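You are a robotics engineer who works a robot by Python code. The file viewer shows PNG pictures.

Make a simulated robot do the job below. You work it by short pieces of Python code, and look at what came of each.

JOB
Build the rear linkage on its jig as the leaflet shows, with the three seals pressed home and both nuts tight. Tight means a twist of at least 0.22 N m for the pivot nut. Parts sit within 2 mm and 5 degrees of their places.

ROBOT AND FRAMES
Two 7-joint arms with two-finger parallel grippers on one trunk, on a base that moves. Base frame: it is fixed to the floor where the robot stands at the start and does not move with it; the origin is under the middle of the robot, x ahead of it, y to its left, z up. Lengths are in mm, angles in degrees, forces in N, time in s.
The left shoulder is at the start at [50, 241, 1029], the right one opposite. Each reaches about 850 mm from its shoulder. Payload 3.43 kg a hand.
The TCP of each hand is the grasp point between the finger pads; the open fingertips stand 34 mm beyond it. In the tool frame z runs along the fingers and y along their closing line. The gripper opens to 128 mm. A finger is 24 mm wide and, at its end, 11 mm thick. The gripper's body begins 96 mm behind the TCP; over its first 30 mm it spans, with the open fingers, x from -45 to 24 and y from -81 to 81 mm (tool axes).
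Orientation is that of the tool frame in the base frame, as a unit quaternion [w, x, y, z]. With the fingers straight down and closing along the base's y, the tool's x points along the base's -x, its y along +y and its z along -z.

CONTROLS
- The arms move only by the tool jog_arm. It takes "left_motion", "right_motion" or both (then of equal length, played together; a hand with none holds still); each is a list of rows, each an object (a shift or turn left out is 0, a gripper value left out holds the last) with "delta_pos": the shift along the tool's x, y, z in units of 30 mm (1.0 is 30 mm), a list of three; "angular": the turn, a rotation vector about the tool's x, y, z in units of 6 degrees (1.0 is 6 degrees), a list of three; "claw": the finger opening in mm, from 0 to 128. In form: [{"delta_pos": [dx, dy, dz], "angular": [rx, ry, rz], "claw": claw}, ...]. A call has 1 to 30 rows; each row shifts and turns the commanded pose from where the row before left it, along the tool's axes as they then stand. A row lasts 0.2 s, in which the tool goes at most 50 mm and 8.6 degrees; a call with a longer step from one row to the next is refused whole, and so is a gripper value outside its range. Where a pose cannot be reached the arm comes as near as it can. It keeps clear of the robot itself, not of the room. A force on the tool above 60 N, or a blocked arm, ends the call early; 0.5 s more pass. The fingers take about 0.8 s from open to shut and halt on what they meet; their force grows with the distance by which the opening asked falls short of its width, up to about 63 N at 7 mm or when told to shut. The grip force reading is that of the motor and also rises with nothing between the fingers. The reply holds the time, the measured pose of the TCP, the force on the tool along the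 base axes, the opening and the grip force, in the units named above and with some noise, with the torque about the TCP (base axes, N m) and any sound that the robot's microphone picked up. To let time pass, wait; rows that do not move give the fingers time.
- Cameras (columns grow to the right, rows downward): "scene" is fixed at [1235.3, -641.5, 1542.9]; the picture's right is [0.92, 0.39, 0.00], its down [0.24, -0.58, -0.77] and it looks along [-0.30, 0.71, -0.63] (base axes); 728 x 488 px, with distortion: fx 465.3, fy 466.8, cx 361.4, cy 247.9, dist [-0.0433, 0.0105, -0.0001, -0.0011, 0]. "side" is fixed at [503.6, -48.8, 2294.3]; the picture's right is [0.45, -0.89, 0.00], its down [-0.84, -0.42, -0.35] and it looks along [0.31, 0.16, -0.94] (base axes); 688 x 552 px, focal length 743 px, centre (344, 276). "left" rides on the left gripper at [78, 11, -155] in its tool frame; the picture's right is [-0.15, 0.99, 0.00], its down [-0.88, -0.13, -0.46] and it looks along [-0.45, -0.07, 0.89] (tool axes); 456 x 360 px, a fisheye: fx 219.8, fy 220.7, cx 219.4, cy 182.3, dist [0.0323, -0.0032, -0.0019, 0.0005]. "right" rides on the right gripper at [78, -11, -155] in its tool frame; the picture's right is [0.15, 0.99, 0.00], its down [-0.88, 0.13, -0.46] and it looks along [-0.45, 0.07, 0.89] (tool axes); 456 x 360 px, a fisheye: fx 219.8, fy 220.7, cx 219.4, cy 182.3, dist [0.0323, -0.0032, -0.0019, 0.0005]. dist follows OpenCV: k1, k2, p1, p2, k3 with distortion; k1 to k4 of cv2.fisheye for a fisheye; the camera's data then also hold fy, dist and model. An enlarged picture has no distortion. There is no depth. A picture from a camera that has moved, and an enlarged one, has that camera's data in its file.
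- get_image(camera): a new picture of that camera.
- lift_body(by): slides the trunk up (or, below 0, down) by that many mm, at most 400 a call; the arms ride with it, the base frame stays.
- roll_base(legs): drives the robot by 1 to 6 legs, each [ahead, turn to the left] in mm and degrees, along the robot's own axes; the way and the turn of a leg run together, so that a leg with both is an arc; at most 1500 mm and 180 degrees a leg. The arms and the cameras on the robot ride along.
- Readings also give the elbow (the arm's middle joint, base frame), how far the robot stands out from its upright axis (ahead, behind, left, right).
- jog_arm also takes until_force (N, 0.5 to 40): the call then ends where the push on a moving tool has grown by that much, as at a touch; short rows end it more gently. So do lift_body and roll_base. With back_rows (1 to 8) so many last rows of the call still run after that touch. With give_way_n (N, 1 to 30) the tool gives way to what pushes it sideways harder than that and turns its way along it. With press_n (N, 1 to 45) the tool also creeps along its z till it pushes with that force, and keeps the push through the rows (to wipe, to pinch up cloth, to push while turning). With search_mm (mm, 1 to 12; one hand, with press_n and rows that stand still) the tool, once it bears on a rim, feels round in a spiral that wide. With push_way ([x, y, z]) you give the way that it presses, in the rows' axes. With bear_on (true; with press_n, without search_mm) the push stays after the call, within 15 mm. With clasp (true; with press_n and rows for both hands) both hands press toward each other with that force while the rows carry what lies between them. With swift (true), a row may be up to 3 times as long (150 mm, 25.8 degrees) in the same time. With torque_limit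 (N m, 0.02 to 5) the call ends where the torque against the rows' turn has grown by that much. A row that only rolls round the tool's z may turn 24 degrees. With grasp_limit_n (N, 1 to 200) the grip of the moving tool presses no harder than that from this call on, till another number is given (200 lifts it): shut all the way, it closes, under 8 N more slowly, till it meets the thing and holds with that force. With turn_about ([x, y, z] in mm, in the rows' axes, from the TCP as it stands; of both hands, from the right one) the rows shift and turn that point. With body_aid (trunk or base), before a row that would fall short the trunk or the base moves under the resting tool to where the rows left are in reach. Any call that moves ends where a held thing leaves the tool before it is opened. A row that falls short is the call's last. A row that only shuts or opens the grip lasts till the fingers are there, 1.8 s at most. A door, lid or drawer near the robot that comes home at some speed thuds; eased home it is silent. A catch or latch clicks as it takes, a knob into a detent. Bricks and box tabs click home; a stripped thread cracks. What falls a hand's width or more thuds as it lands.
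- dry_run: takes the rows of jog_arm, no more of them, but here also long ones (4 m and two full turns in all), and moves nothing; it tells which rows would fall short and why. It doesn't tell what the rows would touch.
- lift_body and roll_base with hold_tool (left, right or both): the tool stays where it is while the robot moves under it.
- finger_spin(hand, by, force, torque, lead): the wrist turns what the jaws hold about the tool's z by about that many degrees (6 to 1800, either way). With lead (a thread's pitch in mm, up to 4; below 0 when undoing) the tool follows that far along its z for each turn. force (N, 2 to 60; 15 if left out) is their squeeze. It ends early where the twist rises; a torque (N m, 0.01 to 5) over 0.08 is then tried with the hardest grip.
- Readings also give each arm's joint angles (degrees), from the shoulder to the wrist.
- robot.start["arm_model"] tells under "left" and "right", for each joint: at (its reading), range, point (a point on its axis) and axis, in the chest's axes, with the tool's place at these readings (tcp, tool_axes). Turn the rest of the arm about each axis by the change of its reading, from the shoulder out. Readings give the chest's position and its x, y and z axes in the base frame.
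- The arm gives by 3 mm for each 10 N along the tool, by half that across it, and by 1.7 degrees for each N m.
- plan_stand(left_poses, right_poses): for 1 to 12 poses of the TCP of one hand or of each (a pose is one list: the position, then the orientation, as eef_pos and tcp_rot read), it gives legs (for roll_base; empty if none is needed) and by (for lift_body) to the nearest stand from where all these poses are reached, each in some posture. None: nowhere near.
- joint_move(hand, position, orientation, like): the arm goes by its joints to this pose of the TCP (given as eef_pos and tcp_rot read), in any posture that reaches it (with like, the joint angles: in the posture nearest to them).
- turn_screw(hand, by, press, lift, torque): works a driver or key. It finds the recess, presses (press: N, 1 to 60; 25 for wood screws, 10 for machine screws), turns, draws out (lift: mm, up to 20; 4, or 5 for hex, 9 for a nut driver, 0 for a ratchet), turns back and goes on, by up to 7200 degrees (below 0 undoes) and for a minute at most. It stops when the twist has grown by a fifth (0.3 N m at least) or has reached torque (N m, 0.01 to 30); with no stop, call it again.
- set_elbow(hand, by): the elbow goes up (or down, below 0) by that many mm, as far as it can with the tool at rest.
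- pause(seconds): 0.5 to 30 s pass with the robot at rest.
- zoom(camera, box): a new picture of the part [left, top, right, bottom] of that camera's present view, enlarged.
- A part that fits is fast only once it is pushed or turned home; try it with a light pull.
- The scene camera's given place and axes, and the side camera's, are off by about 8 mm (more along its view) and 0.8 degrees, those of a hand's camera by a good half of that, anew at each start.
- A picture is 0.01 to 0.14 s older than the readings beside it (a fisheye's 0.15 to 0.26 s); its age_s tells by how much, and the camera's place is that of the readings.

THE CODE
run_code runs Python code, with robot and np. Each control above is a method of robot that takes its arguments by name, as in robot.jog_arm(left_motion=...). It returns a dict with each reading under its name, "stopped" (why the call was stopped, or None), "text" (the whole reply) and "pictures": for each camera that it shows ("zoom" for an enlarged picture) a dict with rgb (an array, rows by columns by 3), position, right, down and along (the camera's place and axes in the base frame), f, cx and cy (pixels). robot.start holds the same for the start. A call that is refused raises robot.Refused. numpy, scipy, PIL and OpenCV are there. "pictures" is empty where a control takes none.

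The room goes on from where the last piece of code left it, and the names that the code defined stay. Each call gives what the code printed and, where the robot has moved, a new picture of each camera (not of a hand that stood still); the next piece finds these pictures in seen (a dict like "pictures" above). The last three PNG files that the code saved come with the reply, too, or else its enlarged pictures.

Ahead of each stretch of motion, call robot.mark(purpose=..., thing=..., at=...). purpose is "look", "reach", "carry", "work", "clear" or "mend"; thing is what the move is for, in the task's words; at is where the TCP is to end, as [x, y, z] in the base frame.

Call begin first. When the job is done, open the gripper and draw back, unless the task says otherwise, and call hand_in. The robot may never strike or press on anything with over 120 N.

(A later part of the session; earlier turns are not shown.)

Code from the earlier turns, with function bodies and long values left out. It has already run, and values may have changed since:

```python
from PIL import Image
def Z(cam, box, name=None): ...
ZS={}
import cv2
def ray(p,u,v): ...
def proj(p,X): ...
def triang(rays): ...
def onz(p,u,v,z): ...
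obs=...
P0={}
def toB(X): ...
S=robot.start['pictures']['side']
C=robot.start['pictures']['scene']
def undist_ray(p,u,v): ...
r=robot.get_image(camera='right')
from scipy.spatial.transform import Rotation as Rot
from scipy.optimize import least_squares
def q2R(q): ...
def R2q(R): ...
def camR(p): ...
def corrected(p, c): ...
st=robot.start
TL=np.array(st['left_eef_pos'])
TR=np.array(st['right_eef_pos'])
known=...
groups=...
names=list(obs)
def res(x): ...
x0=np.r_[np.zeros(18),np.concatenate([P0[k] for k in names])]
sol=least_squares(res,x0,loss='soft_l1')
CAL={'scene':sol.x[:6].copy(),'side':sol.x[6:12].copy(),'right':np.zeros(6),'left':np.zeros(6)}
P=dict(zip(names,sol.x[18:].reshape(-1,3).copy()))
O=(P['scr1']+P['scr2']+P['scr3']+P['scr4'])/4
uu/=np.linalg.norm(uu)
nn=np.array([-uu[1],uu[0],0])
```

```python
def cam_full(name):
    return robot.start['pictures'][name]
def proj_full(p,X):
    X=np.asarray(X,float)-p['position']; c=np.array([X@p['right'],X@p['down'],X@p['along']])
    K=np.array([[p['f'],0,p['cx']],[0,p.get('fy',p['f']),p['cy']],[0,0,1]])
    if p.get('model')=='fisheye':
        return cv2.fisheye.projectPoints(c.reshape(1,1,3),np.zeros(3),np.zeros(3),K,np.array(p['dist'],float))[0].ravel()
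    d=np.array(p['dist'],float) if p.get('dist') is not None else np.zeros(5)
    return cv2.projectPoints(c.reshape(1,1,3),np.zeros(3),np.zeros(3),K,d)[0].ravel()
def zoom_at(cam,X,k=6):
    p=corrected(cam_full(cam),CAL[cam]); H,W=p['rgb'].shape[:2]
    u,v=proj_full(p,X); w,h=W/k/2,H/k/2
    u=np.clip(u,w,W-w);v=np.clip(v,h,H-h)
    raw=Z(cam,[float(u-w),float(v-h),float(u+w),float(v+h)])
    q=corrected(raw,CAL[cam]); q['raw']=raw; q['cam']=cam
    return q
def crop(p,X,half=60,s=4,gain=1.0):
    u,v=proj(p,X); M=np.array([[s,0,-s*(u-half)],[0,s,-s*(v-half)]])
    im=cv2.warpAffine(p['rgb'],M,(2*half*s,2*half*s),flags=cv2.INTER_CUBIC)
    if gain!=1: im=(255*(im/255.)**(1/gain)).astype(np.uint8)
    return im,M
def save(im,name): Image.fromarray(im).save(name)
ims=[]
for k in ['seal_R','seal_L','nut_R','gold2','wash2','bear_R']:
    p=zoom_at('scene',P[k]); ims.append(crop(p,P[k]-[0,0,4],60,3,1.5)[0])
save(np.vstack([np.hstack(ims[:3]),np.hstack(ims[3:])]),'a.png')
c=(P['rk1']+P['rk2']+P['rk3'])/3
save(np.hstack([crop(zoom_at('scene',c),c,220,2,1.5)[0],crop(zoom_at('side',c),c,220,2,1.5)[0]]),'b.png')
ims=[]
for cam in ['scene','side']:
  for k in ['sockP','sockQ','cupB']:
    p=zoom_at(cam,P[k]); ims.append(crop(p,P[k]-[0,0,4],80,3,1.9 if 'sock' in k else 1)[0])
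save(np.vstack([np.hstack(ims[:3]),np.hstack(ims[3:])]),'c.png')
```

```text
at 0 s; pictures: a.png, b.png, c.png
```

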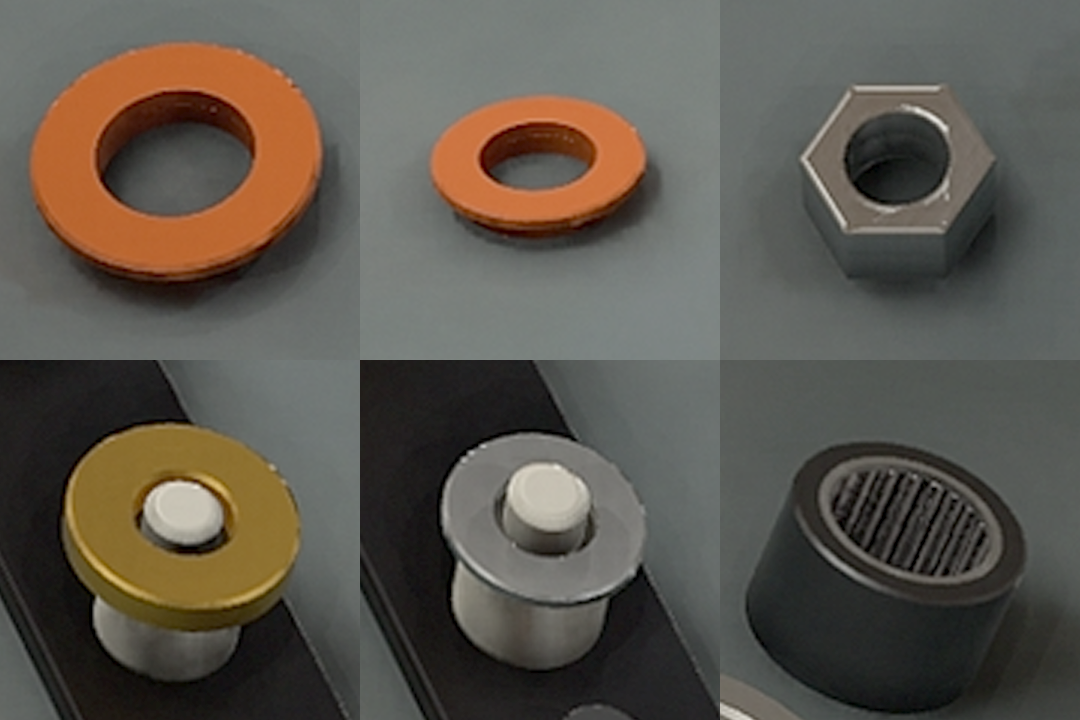

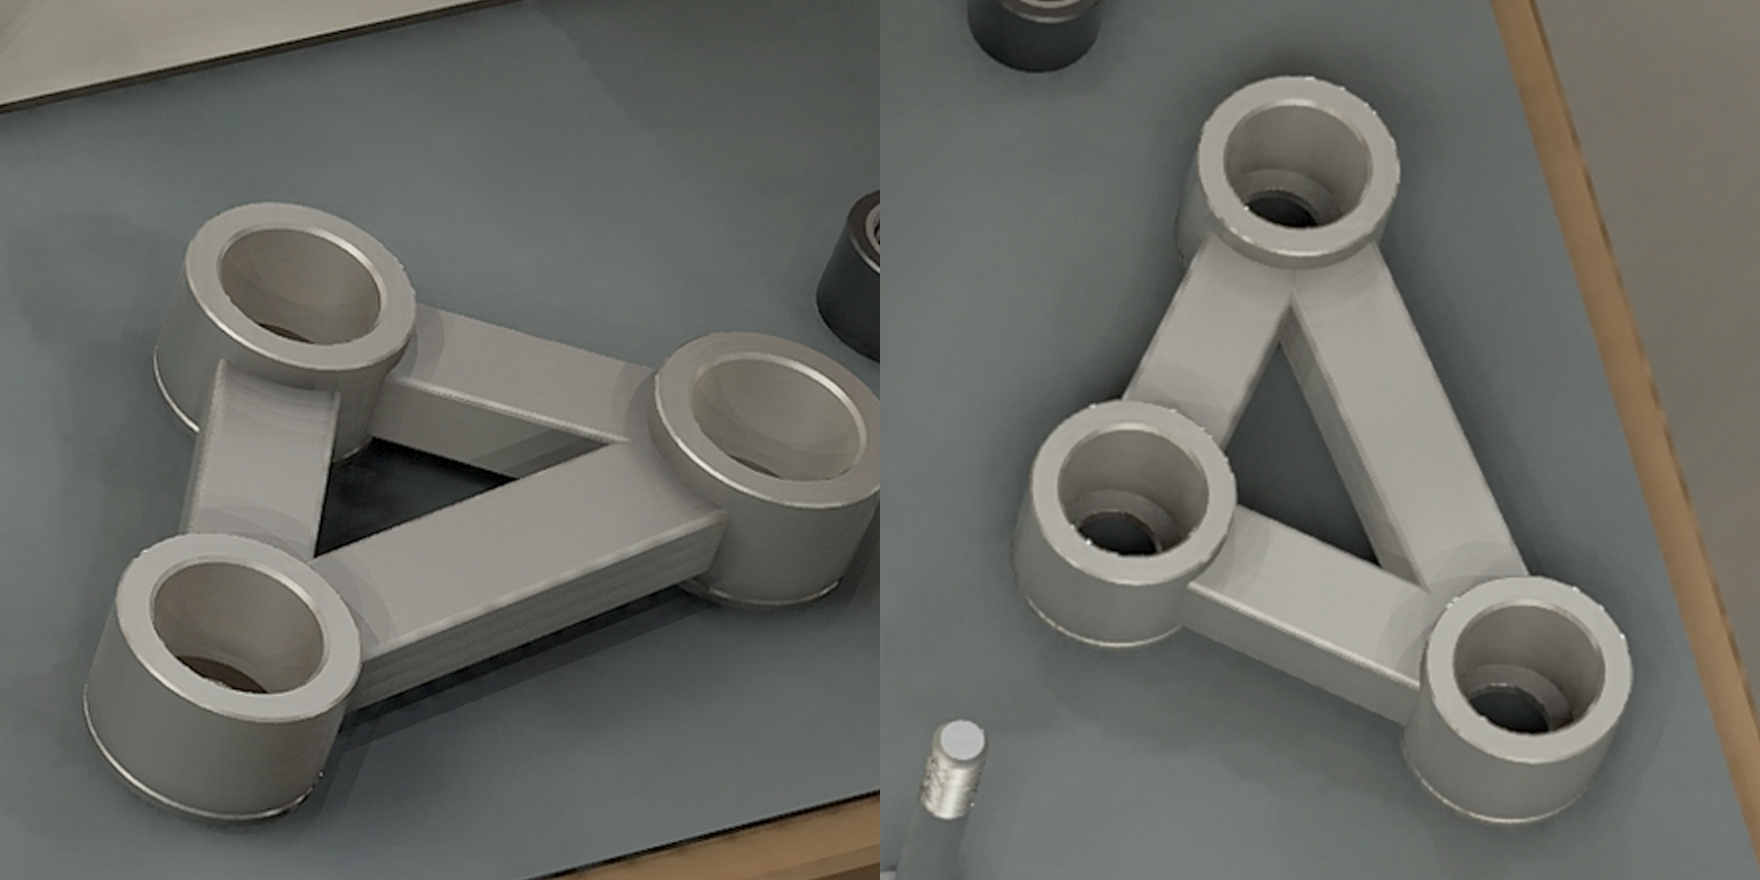

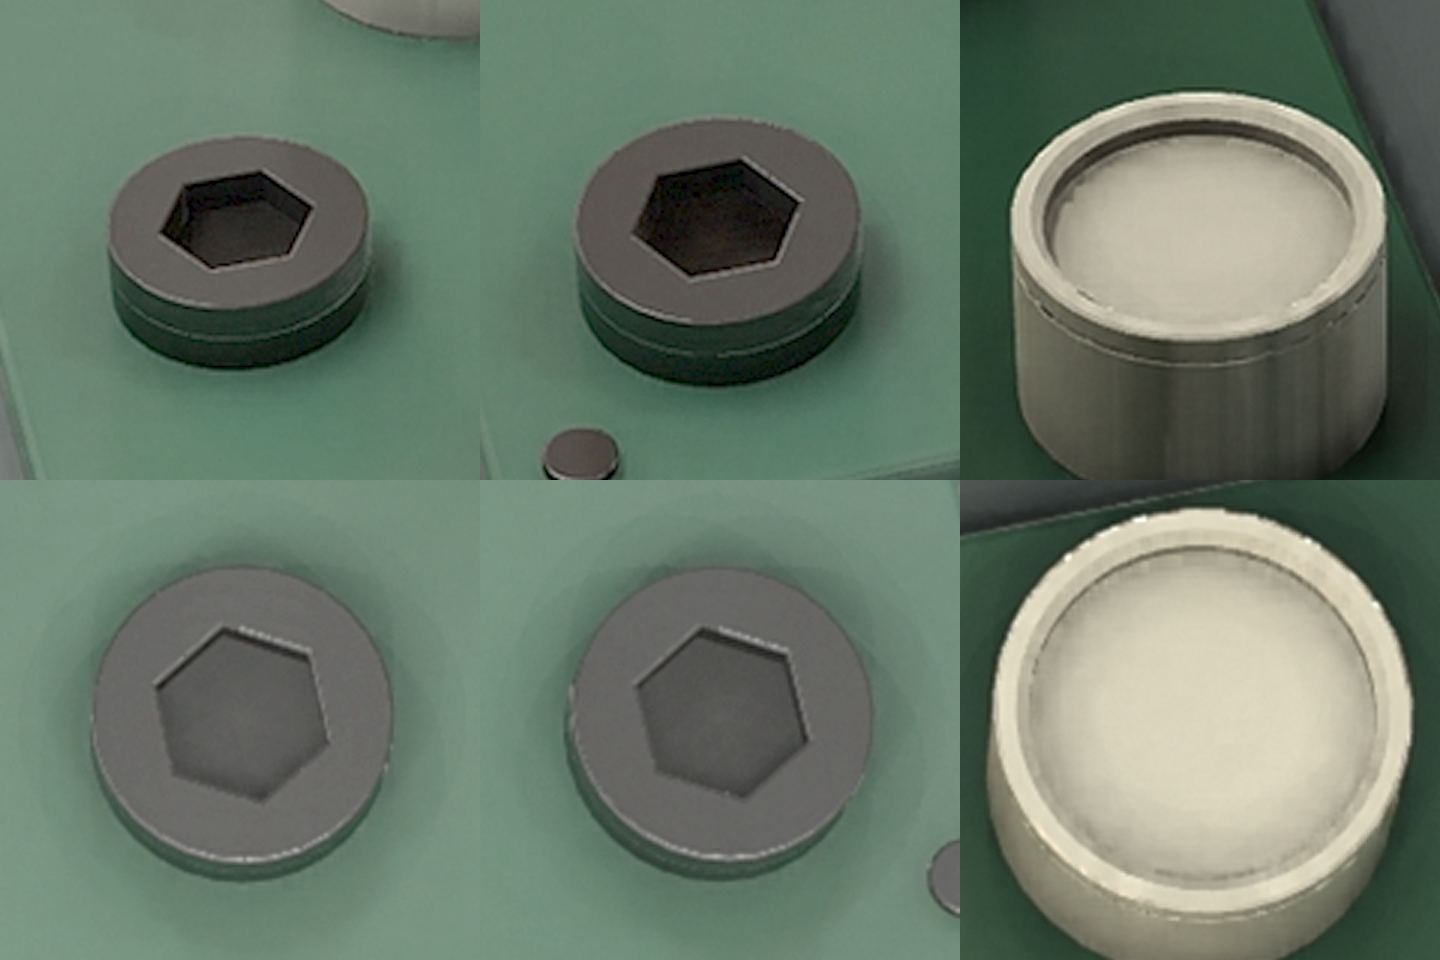

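```python
from scipy.ndimage import map_coordinates, gaussian_filter, gaussian_filter1d
def circ(c,r,a0=0,a1=360,n=48,R=None):
    a=np.radians(a0+(a1-a0)*(np.arange(n)+.5)/n)
    pts=np.stack([r*np.cos(a),r*np.sin(a),0*a],1); t=np.stack([-np.sin(a),np.cos(a),0*a],1)
    if R is not None: pts=pts@R.T; t=t@R.T
    return np.asarray(c,float)+pts,t
def seg(A,B,n=8,m=0.12):
    A=np.asarray(A,float);B=np.asarray(B,float);s=np.linspace(m,1-m,n)[:,None]
    return A+(B-A)*s,np.tile((B-A)/np.linalg.norm(B-A),(n,1))
def hexv(c,af,ang):
    # ang: direction of a flat's normal
    a=np.radians(ang+30+60*np.arange(7)); return np.asarray(c,float)+af/np.sqrt(3)*np.stack([np.cos(a),np.sin(a),0*a],1)
def hexa(c,af,ang,sides=range(6),n=8):
    V=hexv(c,af,ang); return cat(*[seg(V[i],V[i+1],n) for i in sides])
def cat(*a): return np.vstack([x[0] for x in a]),np.vstack([x[1] for x in a])
def prep(p):
    if 'g' not in p: p['g']=gaussian_filter(np.sqrt(p['rgb'].astype(float)/255)*255,(0.8,0.8,0))
    return p['g']
def edges(p,pts,tan,w,sign=0):
    g=prep(p); uv=proj(p,pts); t=proj(p,pts+0.05*tan)-uv; t/=np.linalg.norm(t,axis=1)[:,None]; n=np.stack([-t[:,1],t[:,0]],1)
    s=np.arange(-w-1,w+1.01,0.25)
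    prof=0
    for dt in (-1.5,0,1.5):
        xy=uv[:,None]+n[:,None]*s[None,:,None]+dt*t[:,None]
        prof=prof+np.stack([map_coordinates(g[...,c],[xy[...,1],xy[...,0]],order=1,mode='nearest') for c in range(3)],-1)/3
    d=gaussian_filter1d(prof,2,axis=1,order=1)*4
    G=np.linalg.norm(d,axis=2)
    if np.any(sign): G=G*((d.sum(2)*np.reshape(sign,(-1,1)))>=0)
    G=G[:,4:-4]; s=s[4:-4]
    i=np.argmax(G*np.exp(-0.5*(s/(1.2*w))**2),1); ar=np.arange(len(i))
    off=s[i]; st_=G[ar,i]
    H,W=g.shape[:2]
    ok=(i>0)&(i<len(s)-1)&(st_>2.0)&(uv[:,0]>2)&(uv[:,0]<W-3)&(uv[:,1]>2)&(uv[:,1]<H-3)
    return uv+n*off[:,None],n,ok
def fit(ps,fn,x0,ws=(6,4,2.5,2),fs=0.5,prior=None):
    if isinstance(ps,dict): ps=[ps]
    x=np.array(x0,float)
    for w in ws:
        E=[edges(p,*fn(x,p),w) for p in ps]
        def rr(y):
            r=[(((proj(p,fn(y,p)[0])-e[0])*e[1]).sum(1))[e[2]] for p,e in zip(ps,E)]
            if prior is not None: r.append(prior(y))
            return np.concatenate(r)
        s=least_squares(rr,x,loss='cauchy',f_scale=max(fs,w/5)); x=s.x
    return x,float(np.median(np.abs(s.fun))),len(s.fun)
def show(p,pts,X=None,half=70,s=3,gain=1.3):
    if X is None: X=pts.mean(0)
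    im,M=crop(p,X,half,s,gain); im=np.ascontiguousarray(im)
    uv=proj(p,pts)@M[:,:2].T+M[:,2]
    for u,v in uv: cv2.circle(im,(int(round(u*8)),int(round(v*8))),8,(0,255,0),-1,cv2.LINE_AA,3)
    return im
def grid(ims,nc):
    h=max(i.shape[0] for i in ims);w=max(i.shape[1] for i in ims)
    out=np.zeros((h*((len(ims)+nc-1)//nc),w*nc,3),np.uint8)
    for k,i in enumerate(ims): out[k//nc*h:k//nc*h+i.shape[0],k%nc*w:k%nc*w+i.shape[1]]=i
    return out
V={}
for k in names:
    V[k]=[zoom_at('side',P[k]),zoom_at('scene',P[k])]
ring0={'cupA':(23,19),'cupB':(23,19),'seal_R':(15.3,8.3),'seal_L':(15.3,8.3),'seal_mid':(15.3,8.3),'rk1':(19,13.7),'rk2':(19,13.7),'rk3':(19,13.7),'gold1':(13,5.3),'gold2':(13,5.3),'wash1':(10.5,5.3),'wash2':(10.5,5.3),'spacer':(10,5.3),'bear_L1':(13,8.5),'bear_L2':(13,8.5),'bear_R':(13,8.5),'sleeve_mid':(8,5.3),'sleeve_R1':(8,5.3),'sleeve_R2':(8,5.3),'linkR_n':(13,5.5),'linkL_n':(13,5.5),'linkR_f':(13,5.5),'linkL_f':(13,5.5)}
ims=[]
for k,(ro,ri) in ring0.items():
    fn=lambda x,p: cat(circ(x[:3],x[3]),circ(x[:3],x[4],n=32))
    x,e,n=fit(V[k],fn,np.r_[P[k],ro,ri],ws=(4,3,2,2)); print(k,x[:3]-P[k],2*x[3:],round(e,2),n)
    if k in ['cupA','seal_R','rk2','gold1','wash1','spacer','bear_L1','sleeve_mid','linkR_n']:
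        ims+=[show(p,fn(x,p)[0],half=75,s=2) for p in V[k]]
save(grid(ims,6),'a.png')
```

```text
cupA [-0.52 -0.04  0.32] [47.14 39.24] 0.28 157
cupB [-0.03 -0.1   0.36] [47.11 39.23] 0.29 154
seal_R [-0.07  0.05  0.4 ] [32.13 17.65] 0.27 160
seal_L [-0.16  0.07  0.12] [32.12 17.57] 0.25 160
seal_mid [-0.17  0.22  0.05] [32.06 17.58] 0.25 160
rk1 [-0.03  0.08 -0.33] [37.94 26.4 ] 0.26 160
rk2 [-0.22  0.42 -0.11] [37.89 26.41] 0.25 159
rk3 [-0.08  0.07 -0.15] [37.86 26.35] 0.25 158
gold1 [-0.13  0.15  0.79] [25.05  8.27] 0.26 160
gold2 [-0.03 -0.29  0.78] [25.1  8.4] 0.25 159
wash1 [ 0.01 -0.06 -0.15] [21.24 10.28] 0.24 149
wash2 [0.05 0.04 0.05] [21.09 10.36] 0.29 154
spacer [ 0.09  0.06 -0.31] [19.85 10.79] 0.24 160
bear_L1 [-0.48  0.32 -0.12] [25.62 17.44] 0.25 152
bear_L2 [-0.31 -0.2   0.01] [25.6  17.38] 0.24 151
bear_R [ 0.   -0.27 -0.64] [25.83 17.12] 0.25 158
sleeve_mid [-0.2   0.02  0.59] [15.69 10.49] 0.28 150
sleeve_R1 [0.01 0.07 0.04] [16.03 12.03] 0.26 143
sleeve_R2 [ 0.03 -0.08 -0.03] [15.94 12.14] 0.27 142
linkR_n [ 0.15  0.39 -0.95] [27.99 10.81] 0.24 145
linkL_n [ 0.21  0.35 -0.72] [27.88 10.92] 0.24 146
linkR_f [-0.28  0.26 -1.04] [27.96 10.76] 0.23 142
linkL_f [-0.25  0.17 -1.09] [27.94 10.79] 0.23 145
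at 0 s; pictures: a.png
```

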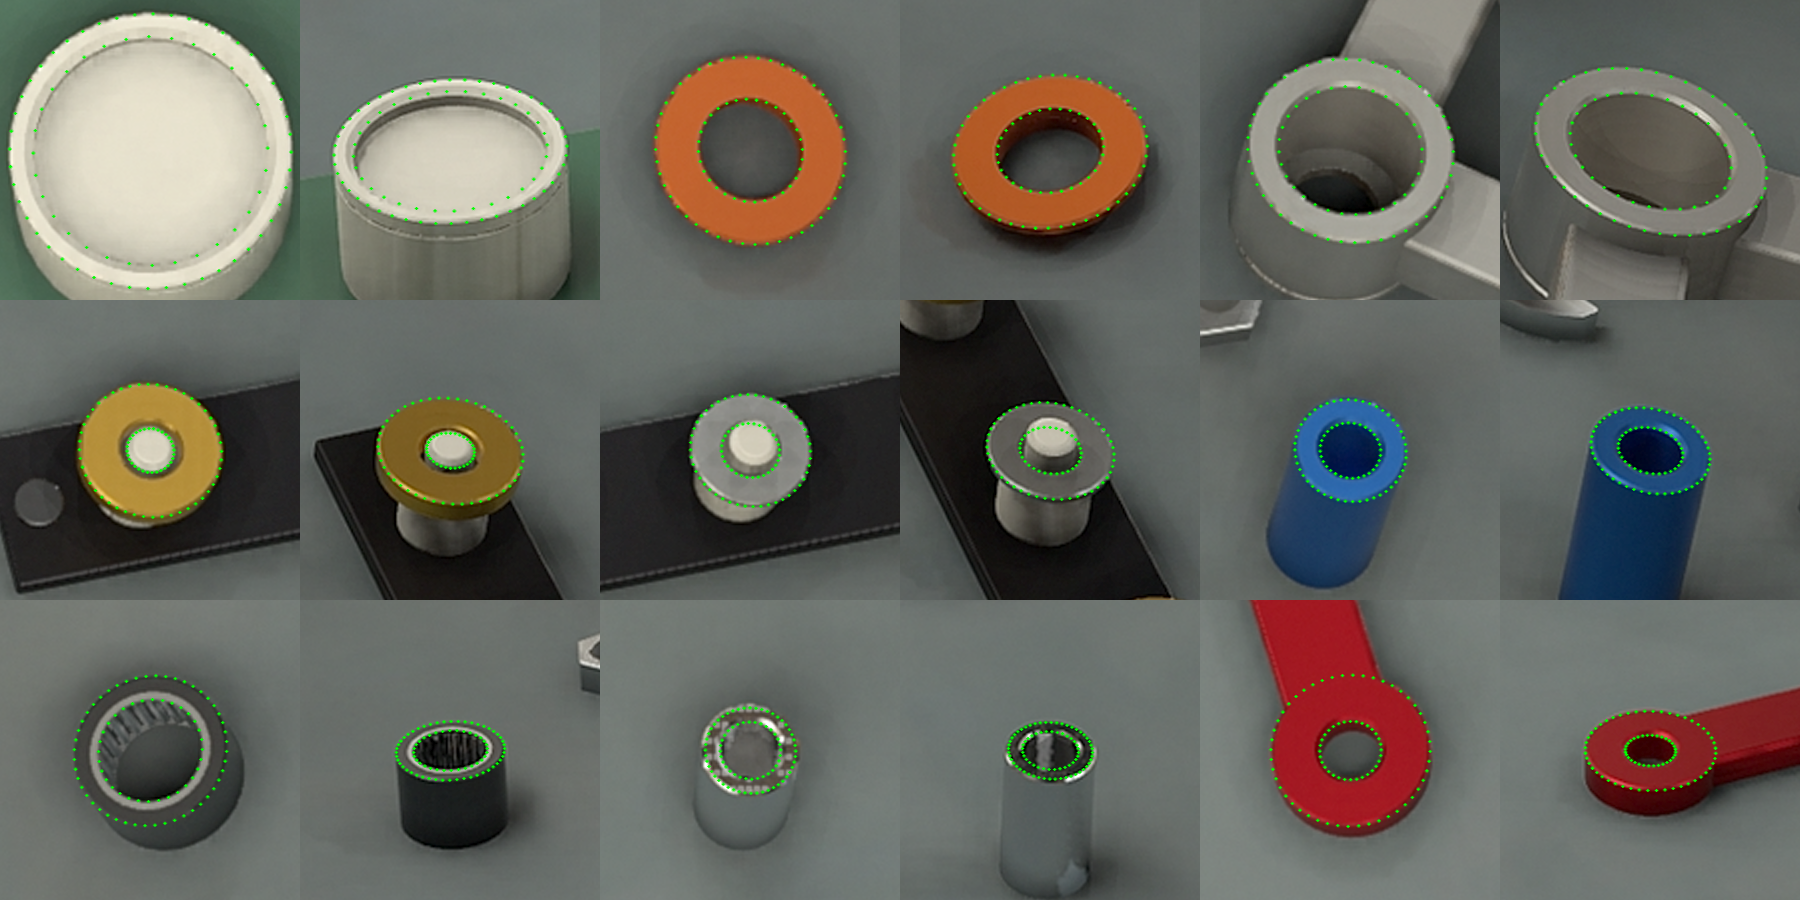

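```python
HEAD=np.degrees(np.arctan2(nn[1],nn[0]))
ims=[];HEX={}
def best_hex(ps,c,af,extra=None,ws=(4,3,2,2)):
    out=[]
    for a in range(0,60,10):
        fn=lambda x,p: hexa(x[:3],x[3],x[4])
        x,e,n=fit(ps,fn,np.r_[c,af,a],ws=ws,prior=lambda y: np.r_[(y[:3]-c)/1.0,(y[3]-af)/0.7])
        out.append((e/n,x,e,n))
    out.sort(key=lambda t:t[0]); return out[0][1:]
ZT=798.2
for k,c,af in [('sockP',P['sockP'],18),('sockQ',P['sockQ'],18),('nut_L',P['nut_L'],17),('nut_R',P['nut_R'],17),('bolt_L',np.r_[P['bolt_L'][:2],ZT+6.5],17),('bolt_R',np.r_[P['bolt_R'][:2],ZT+6.5],17)]:
    ps=[zoom_at('side',c),zoom_at('scene',c)]
    x,e,n=best_hex(ps,c,af); HEX[k]=x; print(k,x[:3]-c,x[3],x[4]%60,(x[4]-HEAD)%60,round(e,2),n)
    ims+=[show(p,hexa(x[:3],x[3],x[4])[0],half=50,s=3,gain=1.6) for p in ps]
save(grid(ims,6),'a.png')
ims=[]
for k in ['bolt_L','bolt_R']:
    c=np.r_[P[k][:2],ZT+38]
    ims.append(crop(zoom_at('scene',c),c,130,3,1.3)[0])
save(grid(ims,2),'b.png')
```

```text
sockP [-0.22 -0.15 -0.3 ] 17.762328846152105 8.710719025761275 30.19986838771933 0.22 100
sockQ [-0.29  0.06 -0.23] 17.759109322359755 7.762669796360498 29.251819158318554 0.21 100
nut_L [-0.65  0.17 -0.65] 16.804454377794745 28.15716234709539 49.64631170905345 0.2 99
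nut_R [-0.08 -0.04 -0.1 ] 17.028546832167994 52.96836153943842 14.457510901396475 0.26 100
bolt_L [-0.48  0.8  -0.9 ] 16.828694751649067 48.71480351732699 10.203952879285048 0.08 86
bolt_R [ 0.13  0.09 -0.44] 17.258794518632147 36.912399254792945 58.401548616751 0.14 80
at 0 s; pictures: a.png, b.png
```

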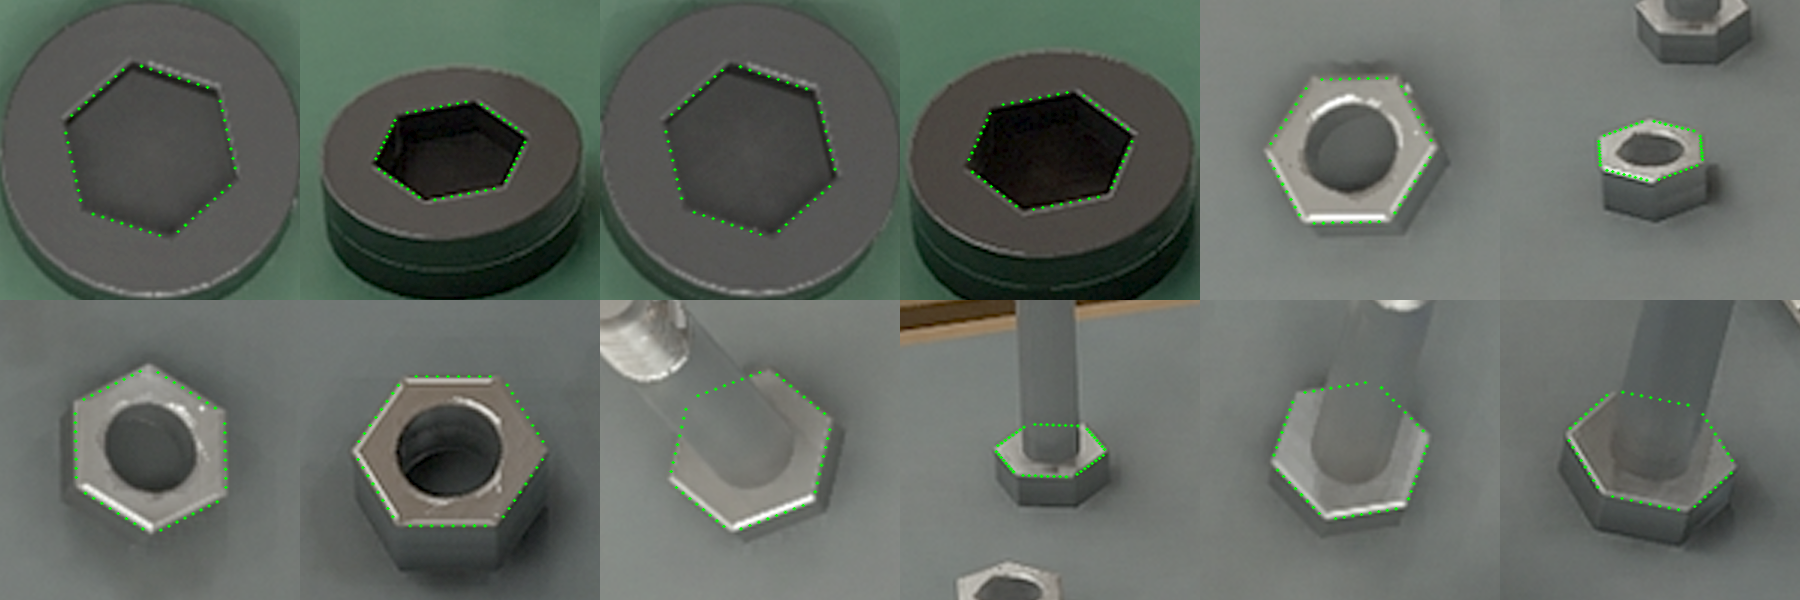

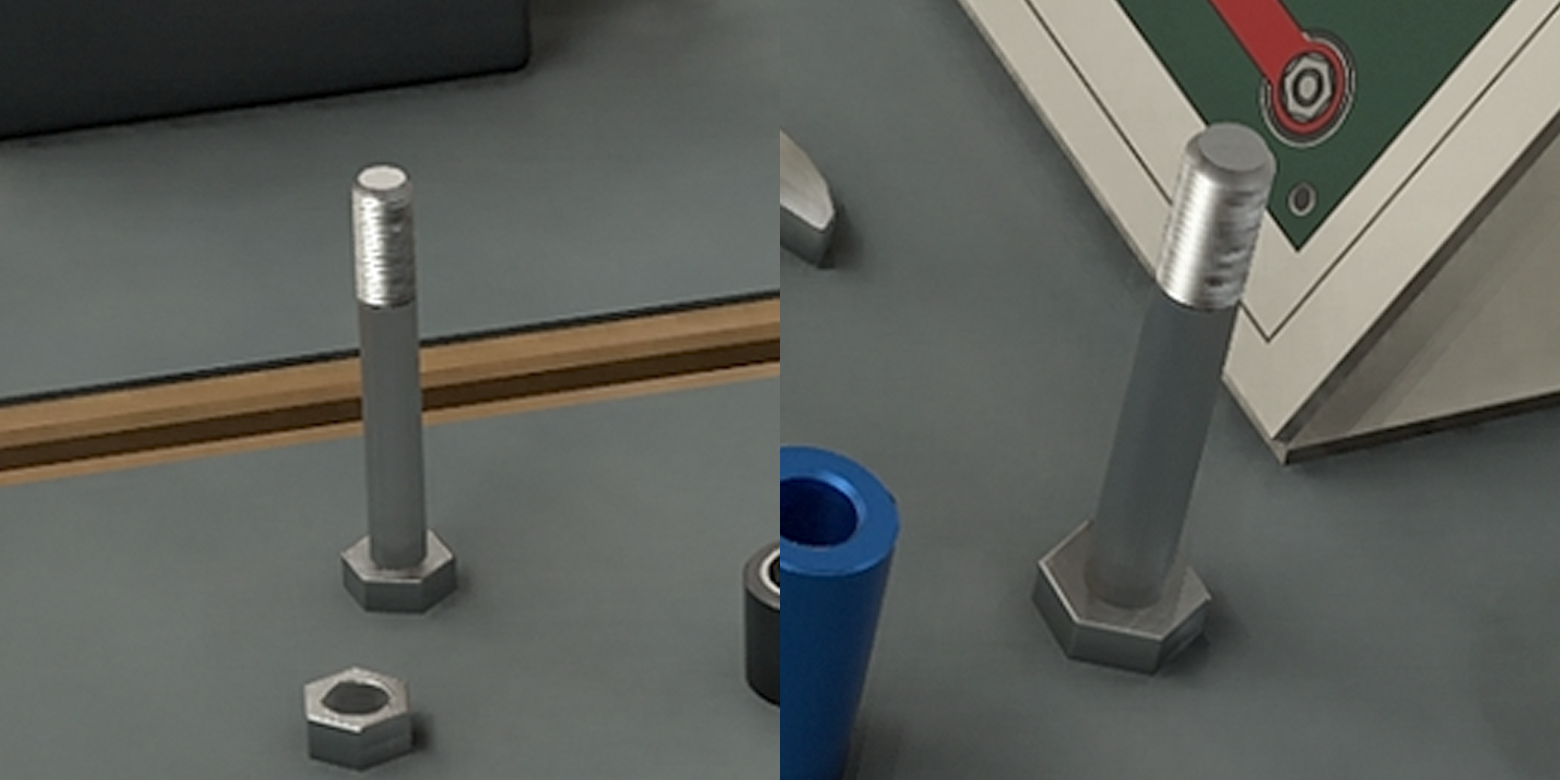

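```python
AM=robot.start['arm_model']
def Rz(a): return Rot.from_euler('z',a,degrees=True).as_matrix()
RD=np.diag([-1.,1,-1])
def Rtool(yaw): return Rz(yaw)@RD      # yaw: where the tool's -x points (0: along base x)
def fromB(u,n,z): return np.array([O[0],O[1],0])+u*uu+n*nn+[0,0,z]
def pose(X,yaw): return [float(v) for v in X]+R2q(Rtool(yaw))
def stand_of(legs,start=(0,0,0)):
    x,y,h=start
    for a,t in legs:
        if abs(t)<1e-6: x+=a*np.cos(np.radians(h));y+=a*np.sin(np.radians(h))
        else:
            r=a/np.radians(t); x+=r*(np.sin(np.radians(h+t))-np.sin(np.radians(h))); y+=-r*(np.cos(np.radians(h+t))-np.cos(np.radians(h)))
        h+=t
    return x,y,h
def ps(**kw):
    r=robot.plan_stand(**kw); print(r['text'])
    if r.get('legs') is not None:
        x,y,h=stand_of(r['legs']); print('  ->',toB(np.array([x,y,0])),h-HEAD)
    return r
def T(k,dz=25,yaw=0): return pose(P[k]+[0,0,dz],HEAD+yaw)
r=ps(right_poses=[T('sockP')]); print(r.keys())
r=ps(right_poses=[T('sockP'),T('bolt_R',0),T('spacer')])
r=ps(right_poses=[T('sockP'),T('rk2')])
r=ps(right_poses=[T('bear_R')])
r=ps(right_poses=[T('sockP'),T('bear_R')])
r=ps(right_poses=[T('sockP'),T('bolt_R',0),T('spacer')],left_poses=[T('sockP'),T('bolt_L',0),T('linkR_f')])
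Z('left',[0,0,260,205],'a.png');Z('right',[130,0,400,213],'b.png');Z('scene',[280,340,680,488],'c.png');
```

```text
legs: [[0.0, 11.3], [382.4, 0.0], [0.0, -11.3]]
by: 0.0
  -> [-314.9  -373.16    0.  ] -38.510850638041944
dict_keys(['stopped', 'text', 'legs', 'by', 'pictures'])
legs: [[0.0, -14.0], [618.5, 0.0], [0.0, 74.0]]
by: 0.0
  -> [   1.   -336.81    0.  ] 21.489149361958056
legs: [[0.0, -24.0], [738.7, 0.0], [0.0, 114.0]]
by: 0.0
  -> [ 165.54 -372.27    0.  ] 51.489149361958056
legs: None
by: None
legs: None
by: None
legs: [[0.0, -7.1], [604.7, 0.0], [0.0, 37.1]]
by: 100.0
  -> [ -57.64 -290.23    0.  ] -8.510850638041944
at 0 s; pictures: scene, side, a.png, b.png, c.png
```

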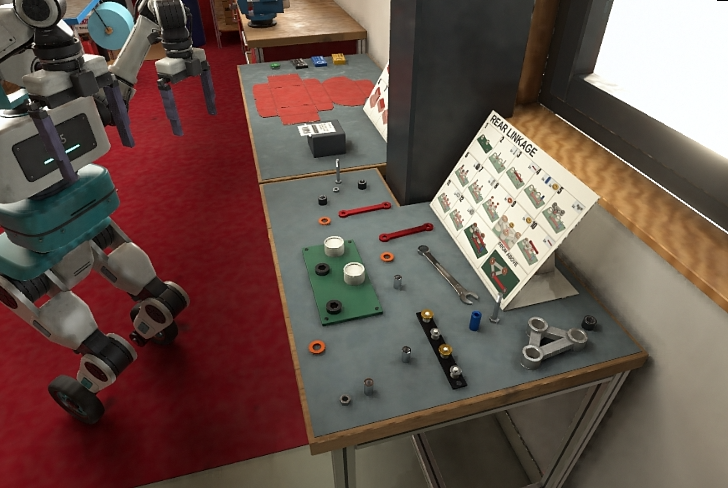

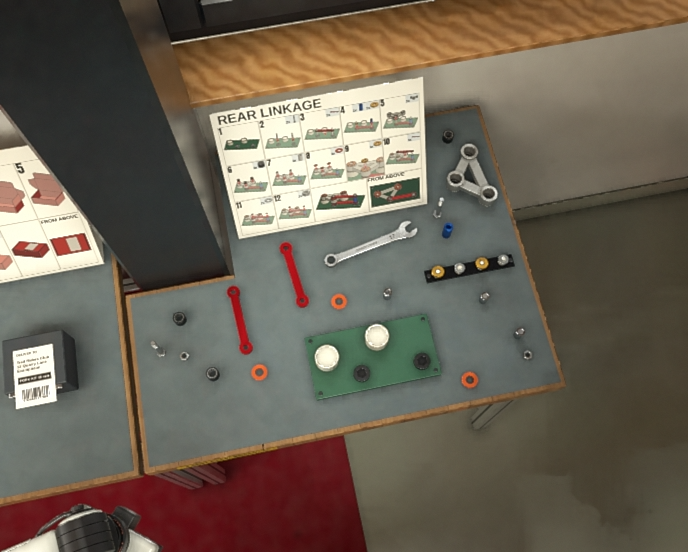

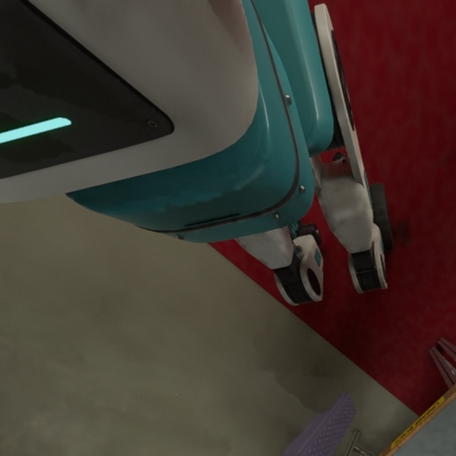

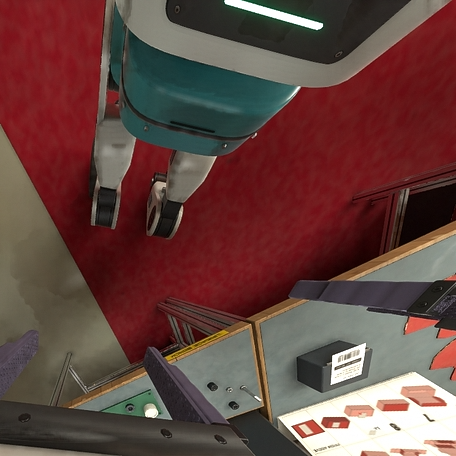

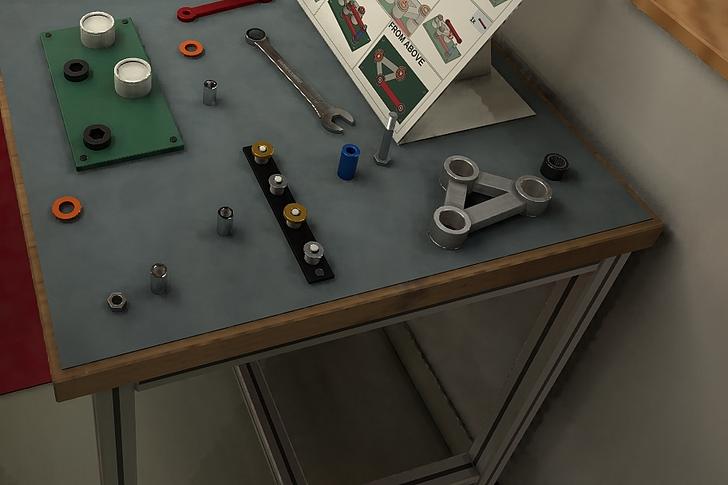

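```python
a=Z('left',[0,0,260,205]);b=Z('right',[130,0,400,213])
for nm,pa,pb in [('screwR',(181,237),(144,128)),('screwL',(277,215),(226,146)),('kneeR',(297,303),(103,225)),('kneeL',(370,291),(160,236)),('chest screw L',(152,123),(340,53))]:
    print(nm,triang([ray(a,*pa),ray(b,*pb)]))
Sc=corrected(S,CAL['side']);Cc=corrected(C,CAL['scene'])
for nm,a_,b_ in [('FR',(566,385),(310,444)),('BR',(479,105),(648,352)),('leafBL',(239,238),(430,203)),('leafBR',(427,204),(503,311)),('leafTL',(210,116),(494,111)),('leafTR',(423,78),(600,196)),('FL',(143,474),(259,181))]:
    X,e=triang([undist_ray(Sc,*a_),undist_ray(Cc,*b_)]); print(nm,toB(X),np.round(e,1))
for nm,a_ in [('pillar1',(233,276)),('pillar2',(126,294))]: print(nm,toB(onz(Sc,*a_,ZT)))
for nm,a_ in [('legFR floor',(478,427)),('legFL floor',(222,478)),('wall base',(520,220)),('wall base',(685,190))]: print(nm,toB(onz(Sc,*a_,0)))
print(toB(onz(b,163,302,0)),toB(onz(b,72,352,0)),toB(onz(b,85,392,150)))
Z('right',[140,80,400,260],'a.png');Z('side',[130,390,560,552],'b.png');
```

```text
screwR (array([137.67, -80.45, 828.45]), [np.float64(2.111649738458007), np.float64(2.1116497384579693)])
screwL (array([138.57,  80.31, 833.73]), [np.float64(3.1427289113494123), np.float64(3.142728911349368)])
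kneeR (array([ 208.58, -127.51,  455.97]), [np.float64(4.785880920646106), np.float64(4.7858809206461626)])
kneeL (array([203.39, 122.91, 413.23]), [np.float64(2.5145787431203885), np.float64(2.5145787431203352)])
chest screw L (array([147.09,  91.01, 999.49]), [np.float64(2.454283593306917), np.float64(2.454283593306915)])
FR [ 374.4  -137.21  795.85] [0.7 0.7]
BR [373.57 538.53 801.6 ] [0.4 0.4]
leafBL [-227.84  314.51  808.85] [0.7 0.7]
leafBR [193.28 315.24 800.57] [0.6 0.6]
leafTL [-227.25  465.98 1060.63] [1.9 1.9]
leafTR [ 192.78  463.78 1065.08] [1. 1.]
FL [-487.97 -138.16  805.36] [1.4 1.4]
pillar1 [-254.84  233.66  798.2 ]
pillar2 [-483.58  239.08  798.2 ]
legFR floor [342.01 -93.31   0.  ]
legFL floor [-447.75  -84.9     0.  ]
wall base [663.93 549.39   0.  ]
wall base [1252.11  544.08    0.  ]
[-488.45  -79.95    0.  ] [313.76 -81.85   0.  ] [372.32 236.33 150.  ]
at 0 s; pictures: a.png, b.png
```

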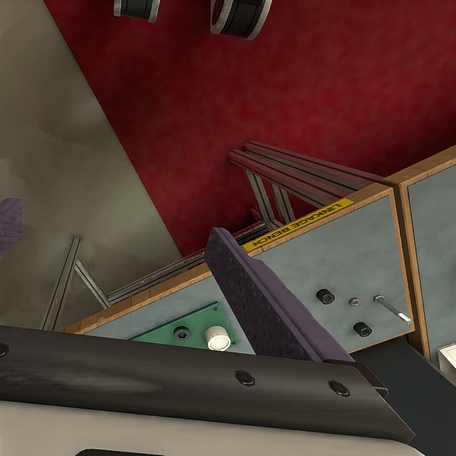

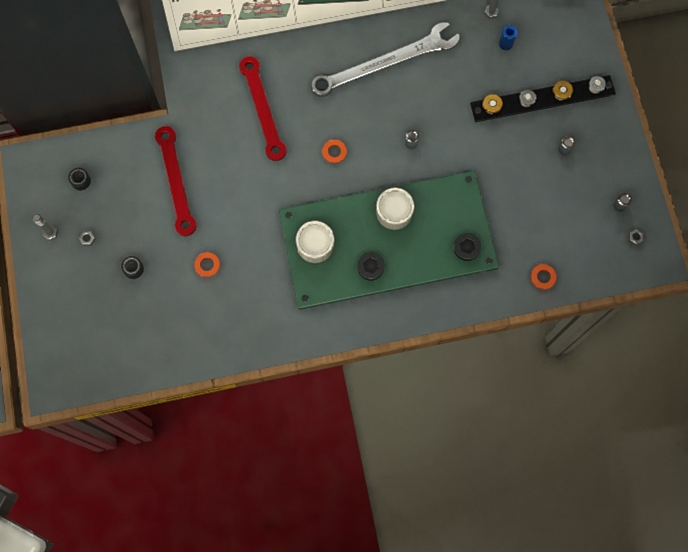

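```python
class Arm:
    def __init__(s,m):
        s.q0=np.array(m['at']);s.pt=np.array(m['point']);s.ax=np.array(m['axis']);s.ax/=np.linalg.norm(s.ax,axis=1)[:,None]
        s.rng=np.array(m['range']);s.tcp=np.array(m['tcp']);U,_,Vt=np.linalg.svd(np.array(m['tool_axes']).T);s.R0=U@Vt
    def fk(s,q):
        R=np.eye(3);t=np.zeros(3);pts=[];axs=[]
        for i in range(7):
            p=R@s.pt[i]+t;a=R@s.ax[i];pts.append(p);axs.append(a)
            Ri=cv2.Rodrigues(a*np.radians(q[i]-s.q0[i]))[0]
            R=Ri@R;t=Ri@(t-p)+p
        return R@s.tcp+t,R@s.R0,np.array(pts),np.array(axs)
    def ik(s,X,R,q,it=30,k=0.3):
        q=np.array(q,float);mid=s.rng.mean(1);half=(s.rng[:,1]-s.rng[:,0])/2
        for j in range(it):
            x,Rc,pts,axs=s.fk(q)
            e=np.r_[X-x,200*cv2.Rodrigues(R@Rc.T)[0].ravel()]
            J=np.vstack([np.cross(axs,x-pts).T,200*axs.T])
            Ji=J.T@np.linalg.inv(J@J.T+4*np.eye(6))
            g=-((q-mid)/half)**7*k*(j<it-5)
            dq=np.degrees(Ji@e+(np.eye(7)-Ji@J)@g)
            dq*=min(1,8/max(1e-9,np.abs(dq).max()))
            q=np.clip(q+dq,s.rng[:,0],s.rng[:,1])
        x,Rc,pts,_=s.fk(q)
        return q,np.linalg.norm(X-x)+200*np.linalg.norm(cv2.Rodrigues(R@Rc.T)[0]),pts
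ARM={h:Arm(AM[h]) for h in ('left','right')}
def Rlean(yaw,lean=0,ldir=0):
    # tool of that yaw, fingers leaning by lean toward the direction ldir (world degrees)
    ax=Rz(ldir)@np.array([0,-1.,0])
    return Rot.from_rotvec(np.radians(lean)*ax).as_matrix()@Rtool(yaw)
def track(h,stand,seq,verbose=True):
    u0,n0,hd,dz=stand; c=fromB(u0,n0,1028.5+dz); Rc=Rz(HEAD+hd); A=ARM[h]; q=A.q0.copy()
    x,_,_,_=A.fk(q); Xp=Rc@x+c; ap=np.array([hd,0,0.])
    for nm,X,*a in seq:
        a=np.array(list(a)+[0]*(3-len(a)),float)
        for s_ in np.linspace(0,1,7)[1:]:
            aa=ap+(a-ap)*s_
            q,e,pts=A.ik(Rc.T@(Xp+(X-Xp)*s_-c),Rc.T@Rlean(HEAD+aa[0],aa[1],HEAD+aa[2]),q,it=30 if s_==1 else 10)
        Xp,ap=X,a
        mg=np.minimum(q-A.rng[:,0],A.rng[:,1]-q)
        if verbose: print('%-10s err %.1f margin %.0f(j%d)'%(nm,e,mg.min(),mg.argmin()+1),np.round(q).astype(int),'elbow',np.round(toB(Rc@pts[3]+c)))
def at(k,z): return np.r_[P[k][:2],z]
rkg=P['rk2']*0.5+0.25*(P['rk1']+P['rk3']); jg=P['sockP']*0.5+0.25*(P['cupA']+P['cupB'])
seqR=[('bolt_R up',at('bolt_R',930),-30),('bolt_R',at('bolt_R',870),-30),('Q',at('sockQ',890),0),('spacer',at('spacer',850),-10),('Q hi',at('sockQ',960),0),('gold1',at('gold1',850),0),('P',at('sockP',865),0),('P hi',at('sockP',960),0),
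 ('rocker',np.r_[rkg[:2],840],-90.),('rk hi',np.r_[rkg[:2],930],-90.),('jig',np.r_[jg[:2],940],0),('bear_R',at('bear_R',840)-20*nn,-180,35,0),('B',at('cupB',880),-90,35,90),('sl R2',at('sleeve_R2',850),0),('seal_R',at('seal_R',835),0),('nut_R',at('nut_R',835),0),('Q',at('sockQ',920),0),('wash2',at('wash2',850),0)]
seqL=[('bolt_L',at('bolt_L',870),0),('P',at('sockP',890),20),('linkL',(at('linkL_n',835)+at('linkL_f',835))/2,3),('jig',(at('sockP',930)+at('sockQ',930))/2,-90),('bear_L2',at('bear_L2',840),0),('A',at('cupA',880),0),('seal_L',at('seal_L',835),0),('linkR',(at('linkR_n',835)+at('linkR_f',835))/2,6),('seal_mid',at('seal_mid',835),0),('nut_L',at('nut_L',835),0),('P',at('sockP',920),0)]
for stand in [(0,-335,15,70)]:
    print(stand);track('right',stand,seqR);track('left',stand,seqL)
```

```text
(0, -335, 15, 70)
bolt_R up  err 0.0 margin 24(j6) [ 106   49 -104   73  -79   91 -112] elbow [ 378.   37. 1155.]
bolt_R     err 0.0 margin 28(j6) [  97   50  -99   74  -85   87 -111] elbow [ 382.   40. 1120.]
Q          err 0.0 margin 1(j4) [106  51 -99 143 -81  84 -74] elbow [ 388.   31. 1154.]
spacer     err 0.0 margin 29(j6) [  94   58  -98   90  -88   86 -124] elbow [ 419.   14. 1108.]
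Q hi       err 0.0 margin 4(j4) [120  51 -96 140 -65  87 -78] elbow [ 392.   12. 1202.]
gold1      err 0.0 margin 30(j6) [  95   62  -99  112  -89   85 -116] elbow [ 434.    0. 1111.]
P          err 0.0 margin 19(j4) [ 102   23 -100  125  -84   79  -64] elbow [ 243.   80. 1155.]
P hi       err 0.0 margin 22(j4) [118  24 -96 122 -65  81 -70] elbow [ 255.   53. 1234.]
rocker     err 0.0 margin 30(j6) [ 91  43 -98  43 -84  85 -76] elbow [ 348.   59. 1098.]
rk hi      err 0.0 margin 21(j6) [ 101   42 -101   40  -82   94  -77] elbow [ 342.   58. 1142.]
jig        err 0.0 margin 25(j4) [114  24 -98 119 -70  81 -73] elbow [ 256.   62. 1214.]
bear_R     err 0.0 margin 55(j3) [  84   52  -92   62 -108   51   33] elbow [ 389.   35. 1076.]
B          err 0.0 margin 8(j4) [ 78  66 -83 136 -93  56  -6] elbow [ 447.  -14. 1072.]
sl R2      err 3.3 margin 0(j4) [  69  108  -75  144  -91   82 -127] elbow [ 529. -212. 1131.]
seal_R     err 157.5 margin 0(j4) [  63   81  -74  144 -101   90  -85] elbow [ 497.  -87. 1074.]
nut_R      err 79.8 margin 0(j4) [  55  120  -73  144  -94   69 -130] elbow [ 517. -257. 1183.]
Q          err 0.0 margin 2(j4) [107  51 -92 142 -75  88 -74] elbow [ 389.   29. 1160.]
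wash2      err 0.0 margin 27(j6) [  90   83  -92  110  -91   88 -139] elbow [ 501.  -91. 1098.]
bolt_L     err 0.0 margin 5(j2) [-60 142  42  84 118 -67  15] elbow [-480. -179. 1213.]
P          err 234.1 margin 0(j2) [-65 147  74 117 108 -67 110] elbow [-457. -150. 1210.]
linkL      err 128.8 margin 0(j1) [-66 147  56  86 112 -66  41] elbow [-460. -147. 1198.]
jig        err 313.5 margin 0(j2) [-60 147  80 113 114 -69   3] elbow [-454. -159. 1229.]
bear_L2    err 85.5 margin 0(j1) [-66 147  48  71 120 -67  16] elbow [-462. -148. 1195.]
A          err 171.0 margin 0(j1) [-66 147  70 112 107 -69  76] elbow [-458. -148. 1202.]
seal_L     err 16.2 margin 0(j2) [-64 147  54 114 103 -62  58] elbow [-460. -150. 1205.]
linkR      err 353.9 margin 0(j1) [-66 147  61  75 115 -66  52] elbow [-460. -147. 1199.]
seal_mid   err 353.4 margin 0(j1) [-66 147  65  91 109 -64  67] elbow [-459. -147. 1201.]
nut_L      err 0.0 margin 4(j2) [-61 143  42  93 114 -61  25] elbow [-475. -170. 1208.]
P          err 226.3 margin 0(j2) [-61 147  77 116 113 -69  87] elbow [-455. -157. 1225.]
at 0 s; pictures: none, as the robot has not moved
```

```python
from scipy.spatial.transform import Slerp
LAST=dict(robot.start)
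def meas(h,r=None):
    r=r or LAST; return np.array(r[h+'_eef_pos'],float),q2R(r[h+'_tcp_rot'])
def rows_from(poses,claws=None):
    rows=[]
    for i in range(1,len(poses)):
        (X0,R0),(X1,R1)=poses[i-1],poses[i]
        row={'delta_pos':[float(v) for v in R0.T@(X1-X0)/30],'angular':[float(v) for v in np.degrees(Rot.from_matrix(R0.T@R1).as_rotvec())/6]}
        if claws is not None and claws[i] is not None: row['claw']=float(claws[i])
        rows.append(row)
    return rows
def emu(stand,X,R):
    u0,n0,hd,dz=stand; c=fromB(u0,n0,dz); Rc=Rz(HEAD+hd); return Rc.T@(X-c),Rc.T@R
stand=(60,-335,15,0)
for h,seq in [('left',seqL[:6]),('right',seqR[:8])]:
    poses=[meas(h)]+[emu(stand,X,Rtool(HEAD+a[0])) for nm,X,*a in seq]
    print(robot.dry_run(**{h+'_motion':rows_from(poses)})['text'])
rng=np.random.default_rng(0); A=ARM['left']; sols=[]
X,R=emu((60,-335,15,70),at('bolt_L',960),Rtool(HEAD)); X=X-[0,0,1028.5]; print(X)
for i in range(25):
    q,e,pts=A.ik(X,R,rng.uniform(A.rng[:,0],A.rng[:,1]),it=70)
    if e<0.5: print(np.round(q).astype(int),np.round(pts[3]))
```

```text
left hand would fall short: row 2, 3, 4, 5, 6 (row 2: joint 1, 2 at its end (1 is at the shoulder); short by 112.0 mm and 5.0 degrees; another posture of the arm reaches the last pose; with body_aid the robot looks for a place from which the rows are in reach)
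every row is in reach
[ 541.64  355.85 -138.5 ]
[ 115  -20  113   73 -117  -84  -61] [323. 151. 118.]
[ 106   48  -98   73  -81   97 -171] [263. 460.  58.]
[ 106   48  -98   73  -81   97 -171] [262. 460.  59.]
[ 108   48 -102   73  101  -95    9] [261. 459.  65.]
[-54 139  45  73 121 -81   4] [254. 435. 132.]
at 0 s; pictures: scene, side
```

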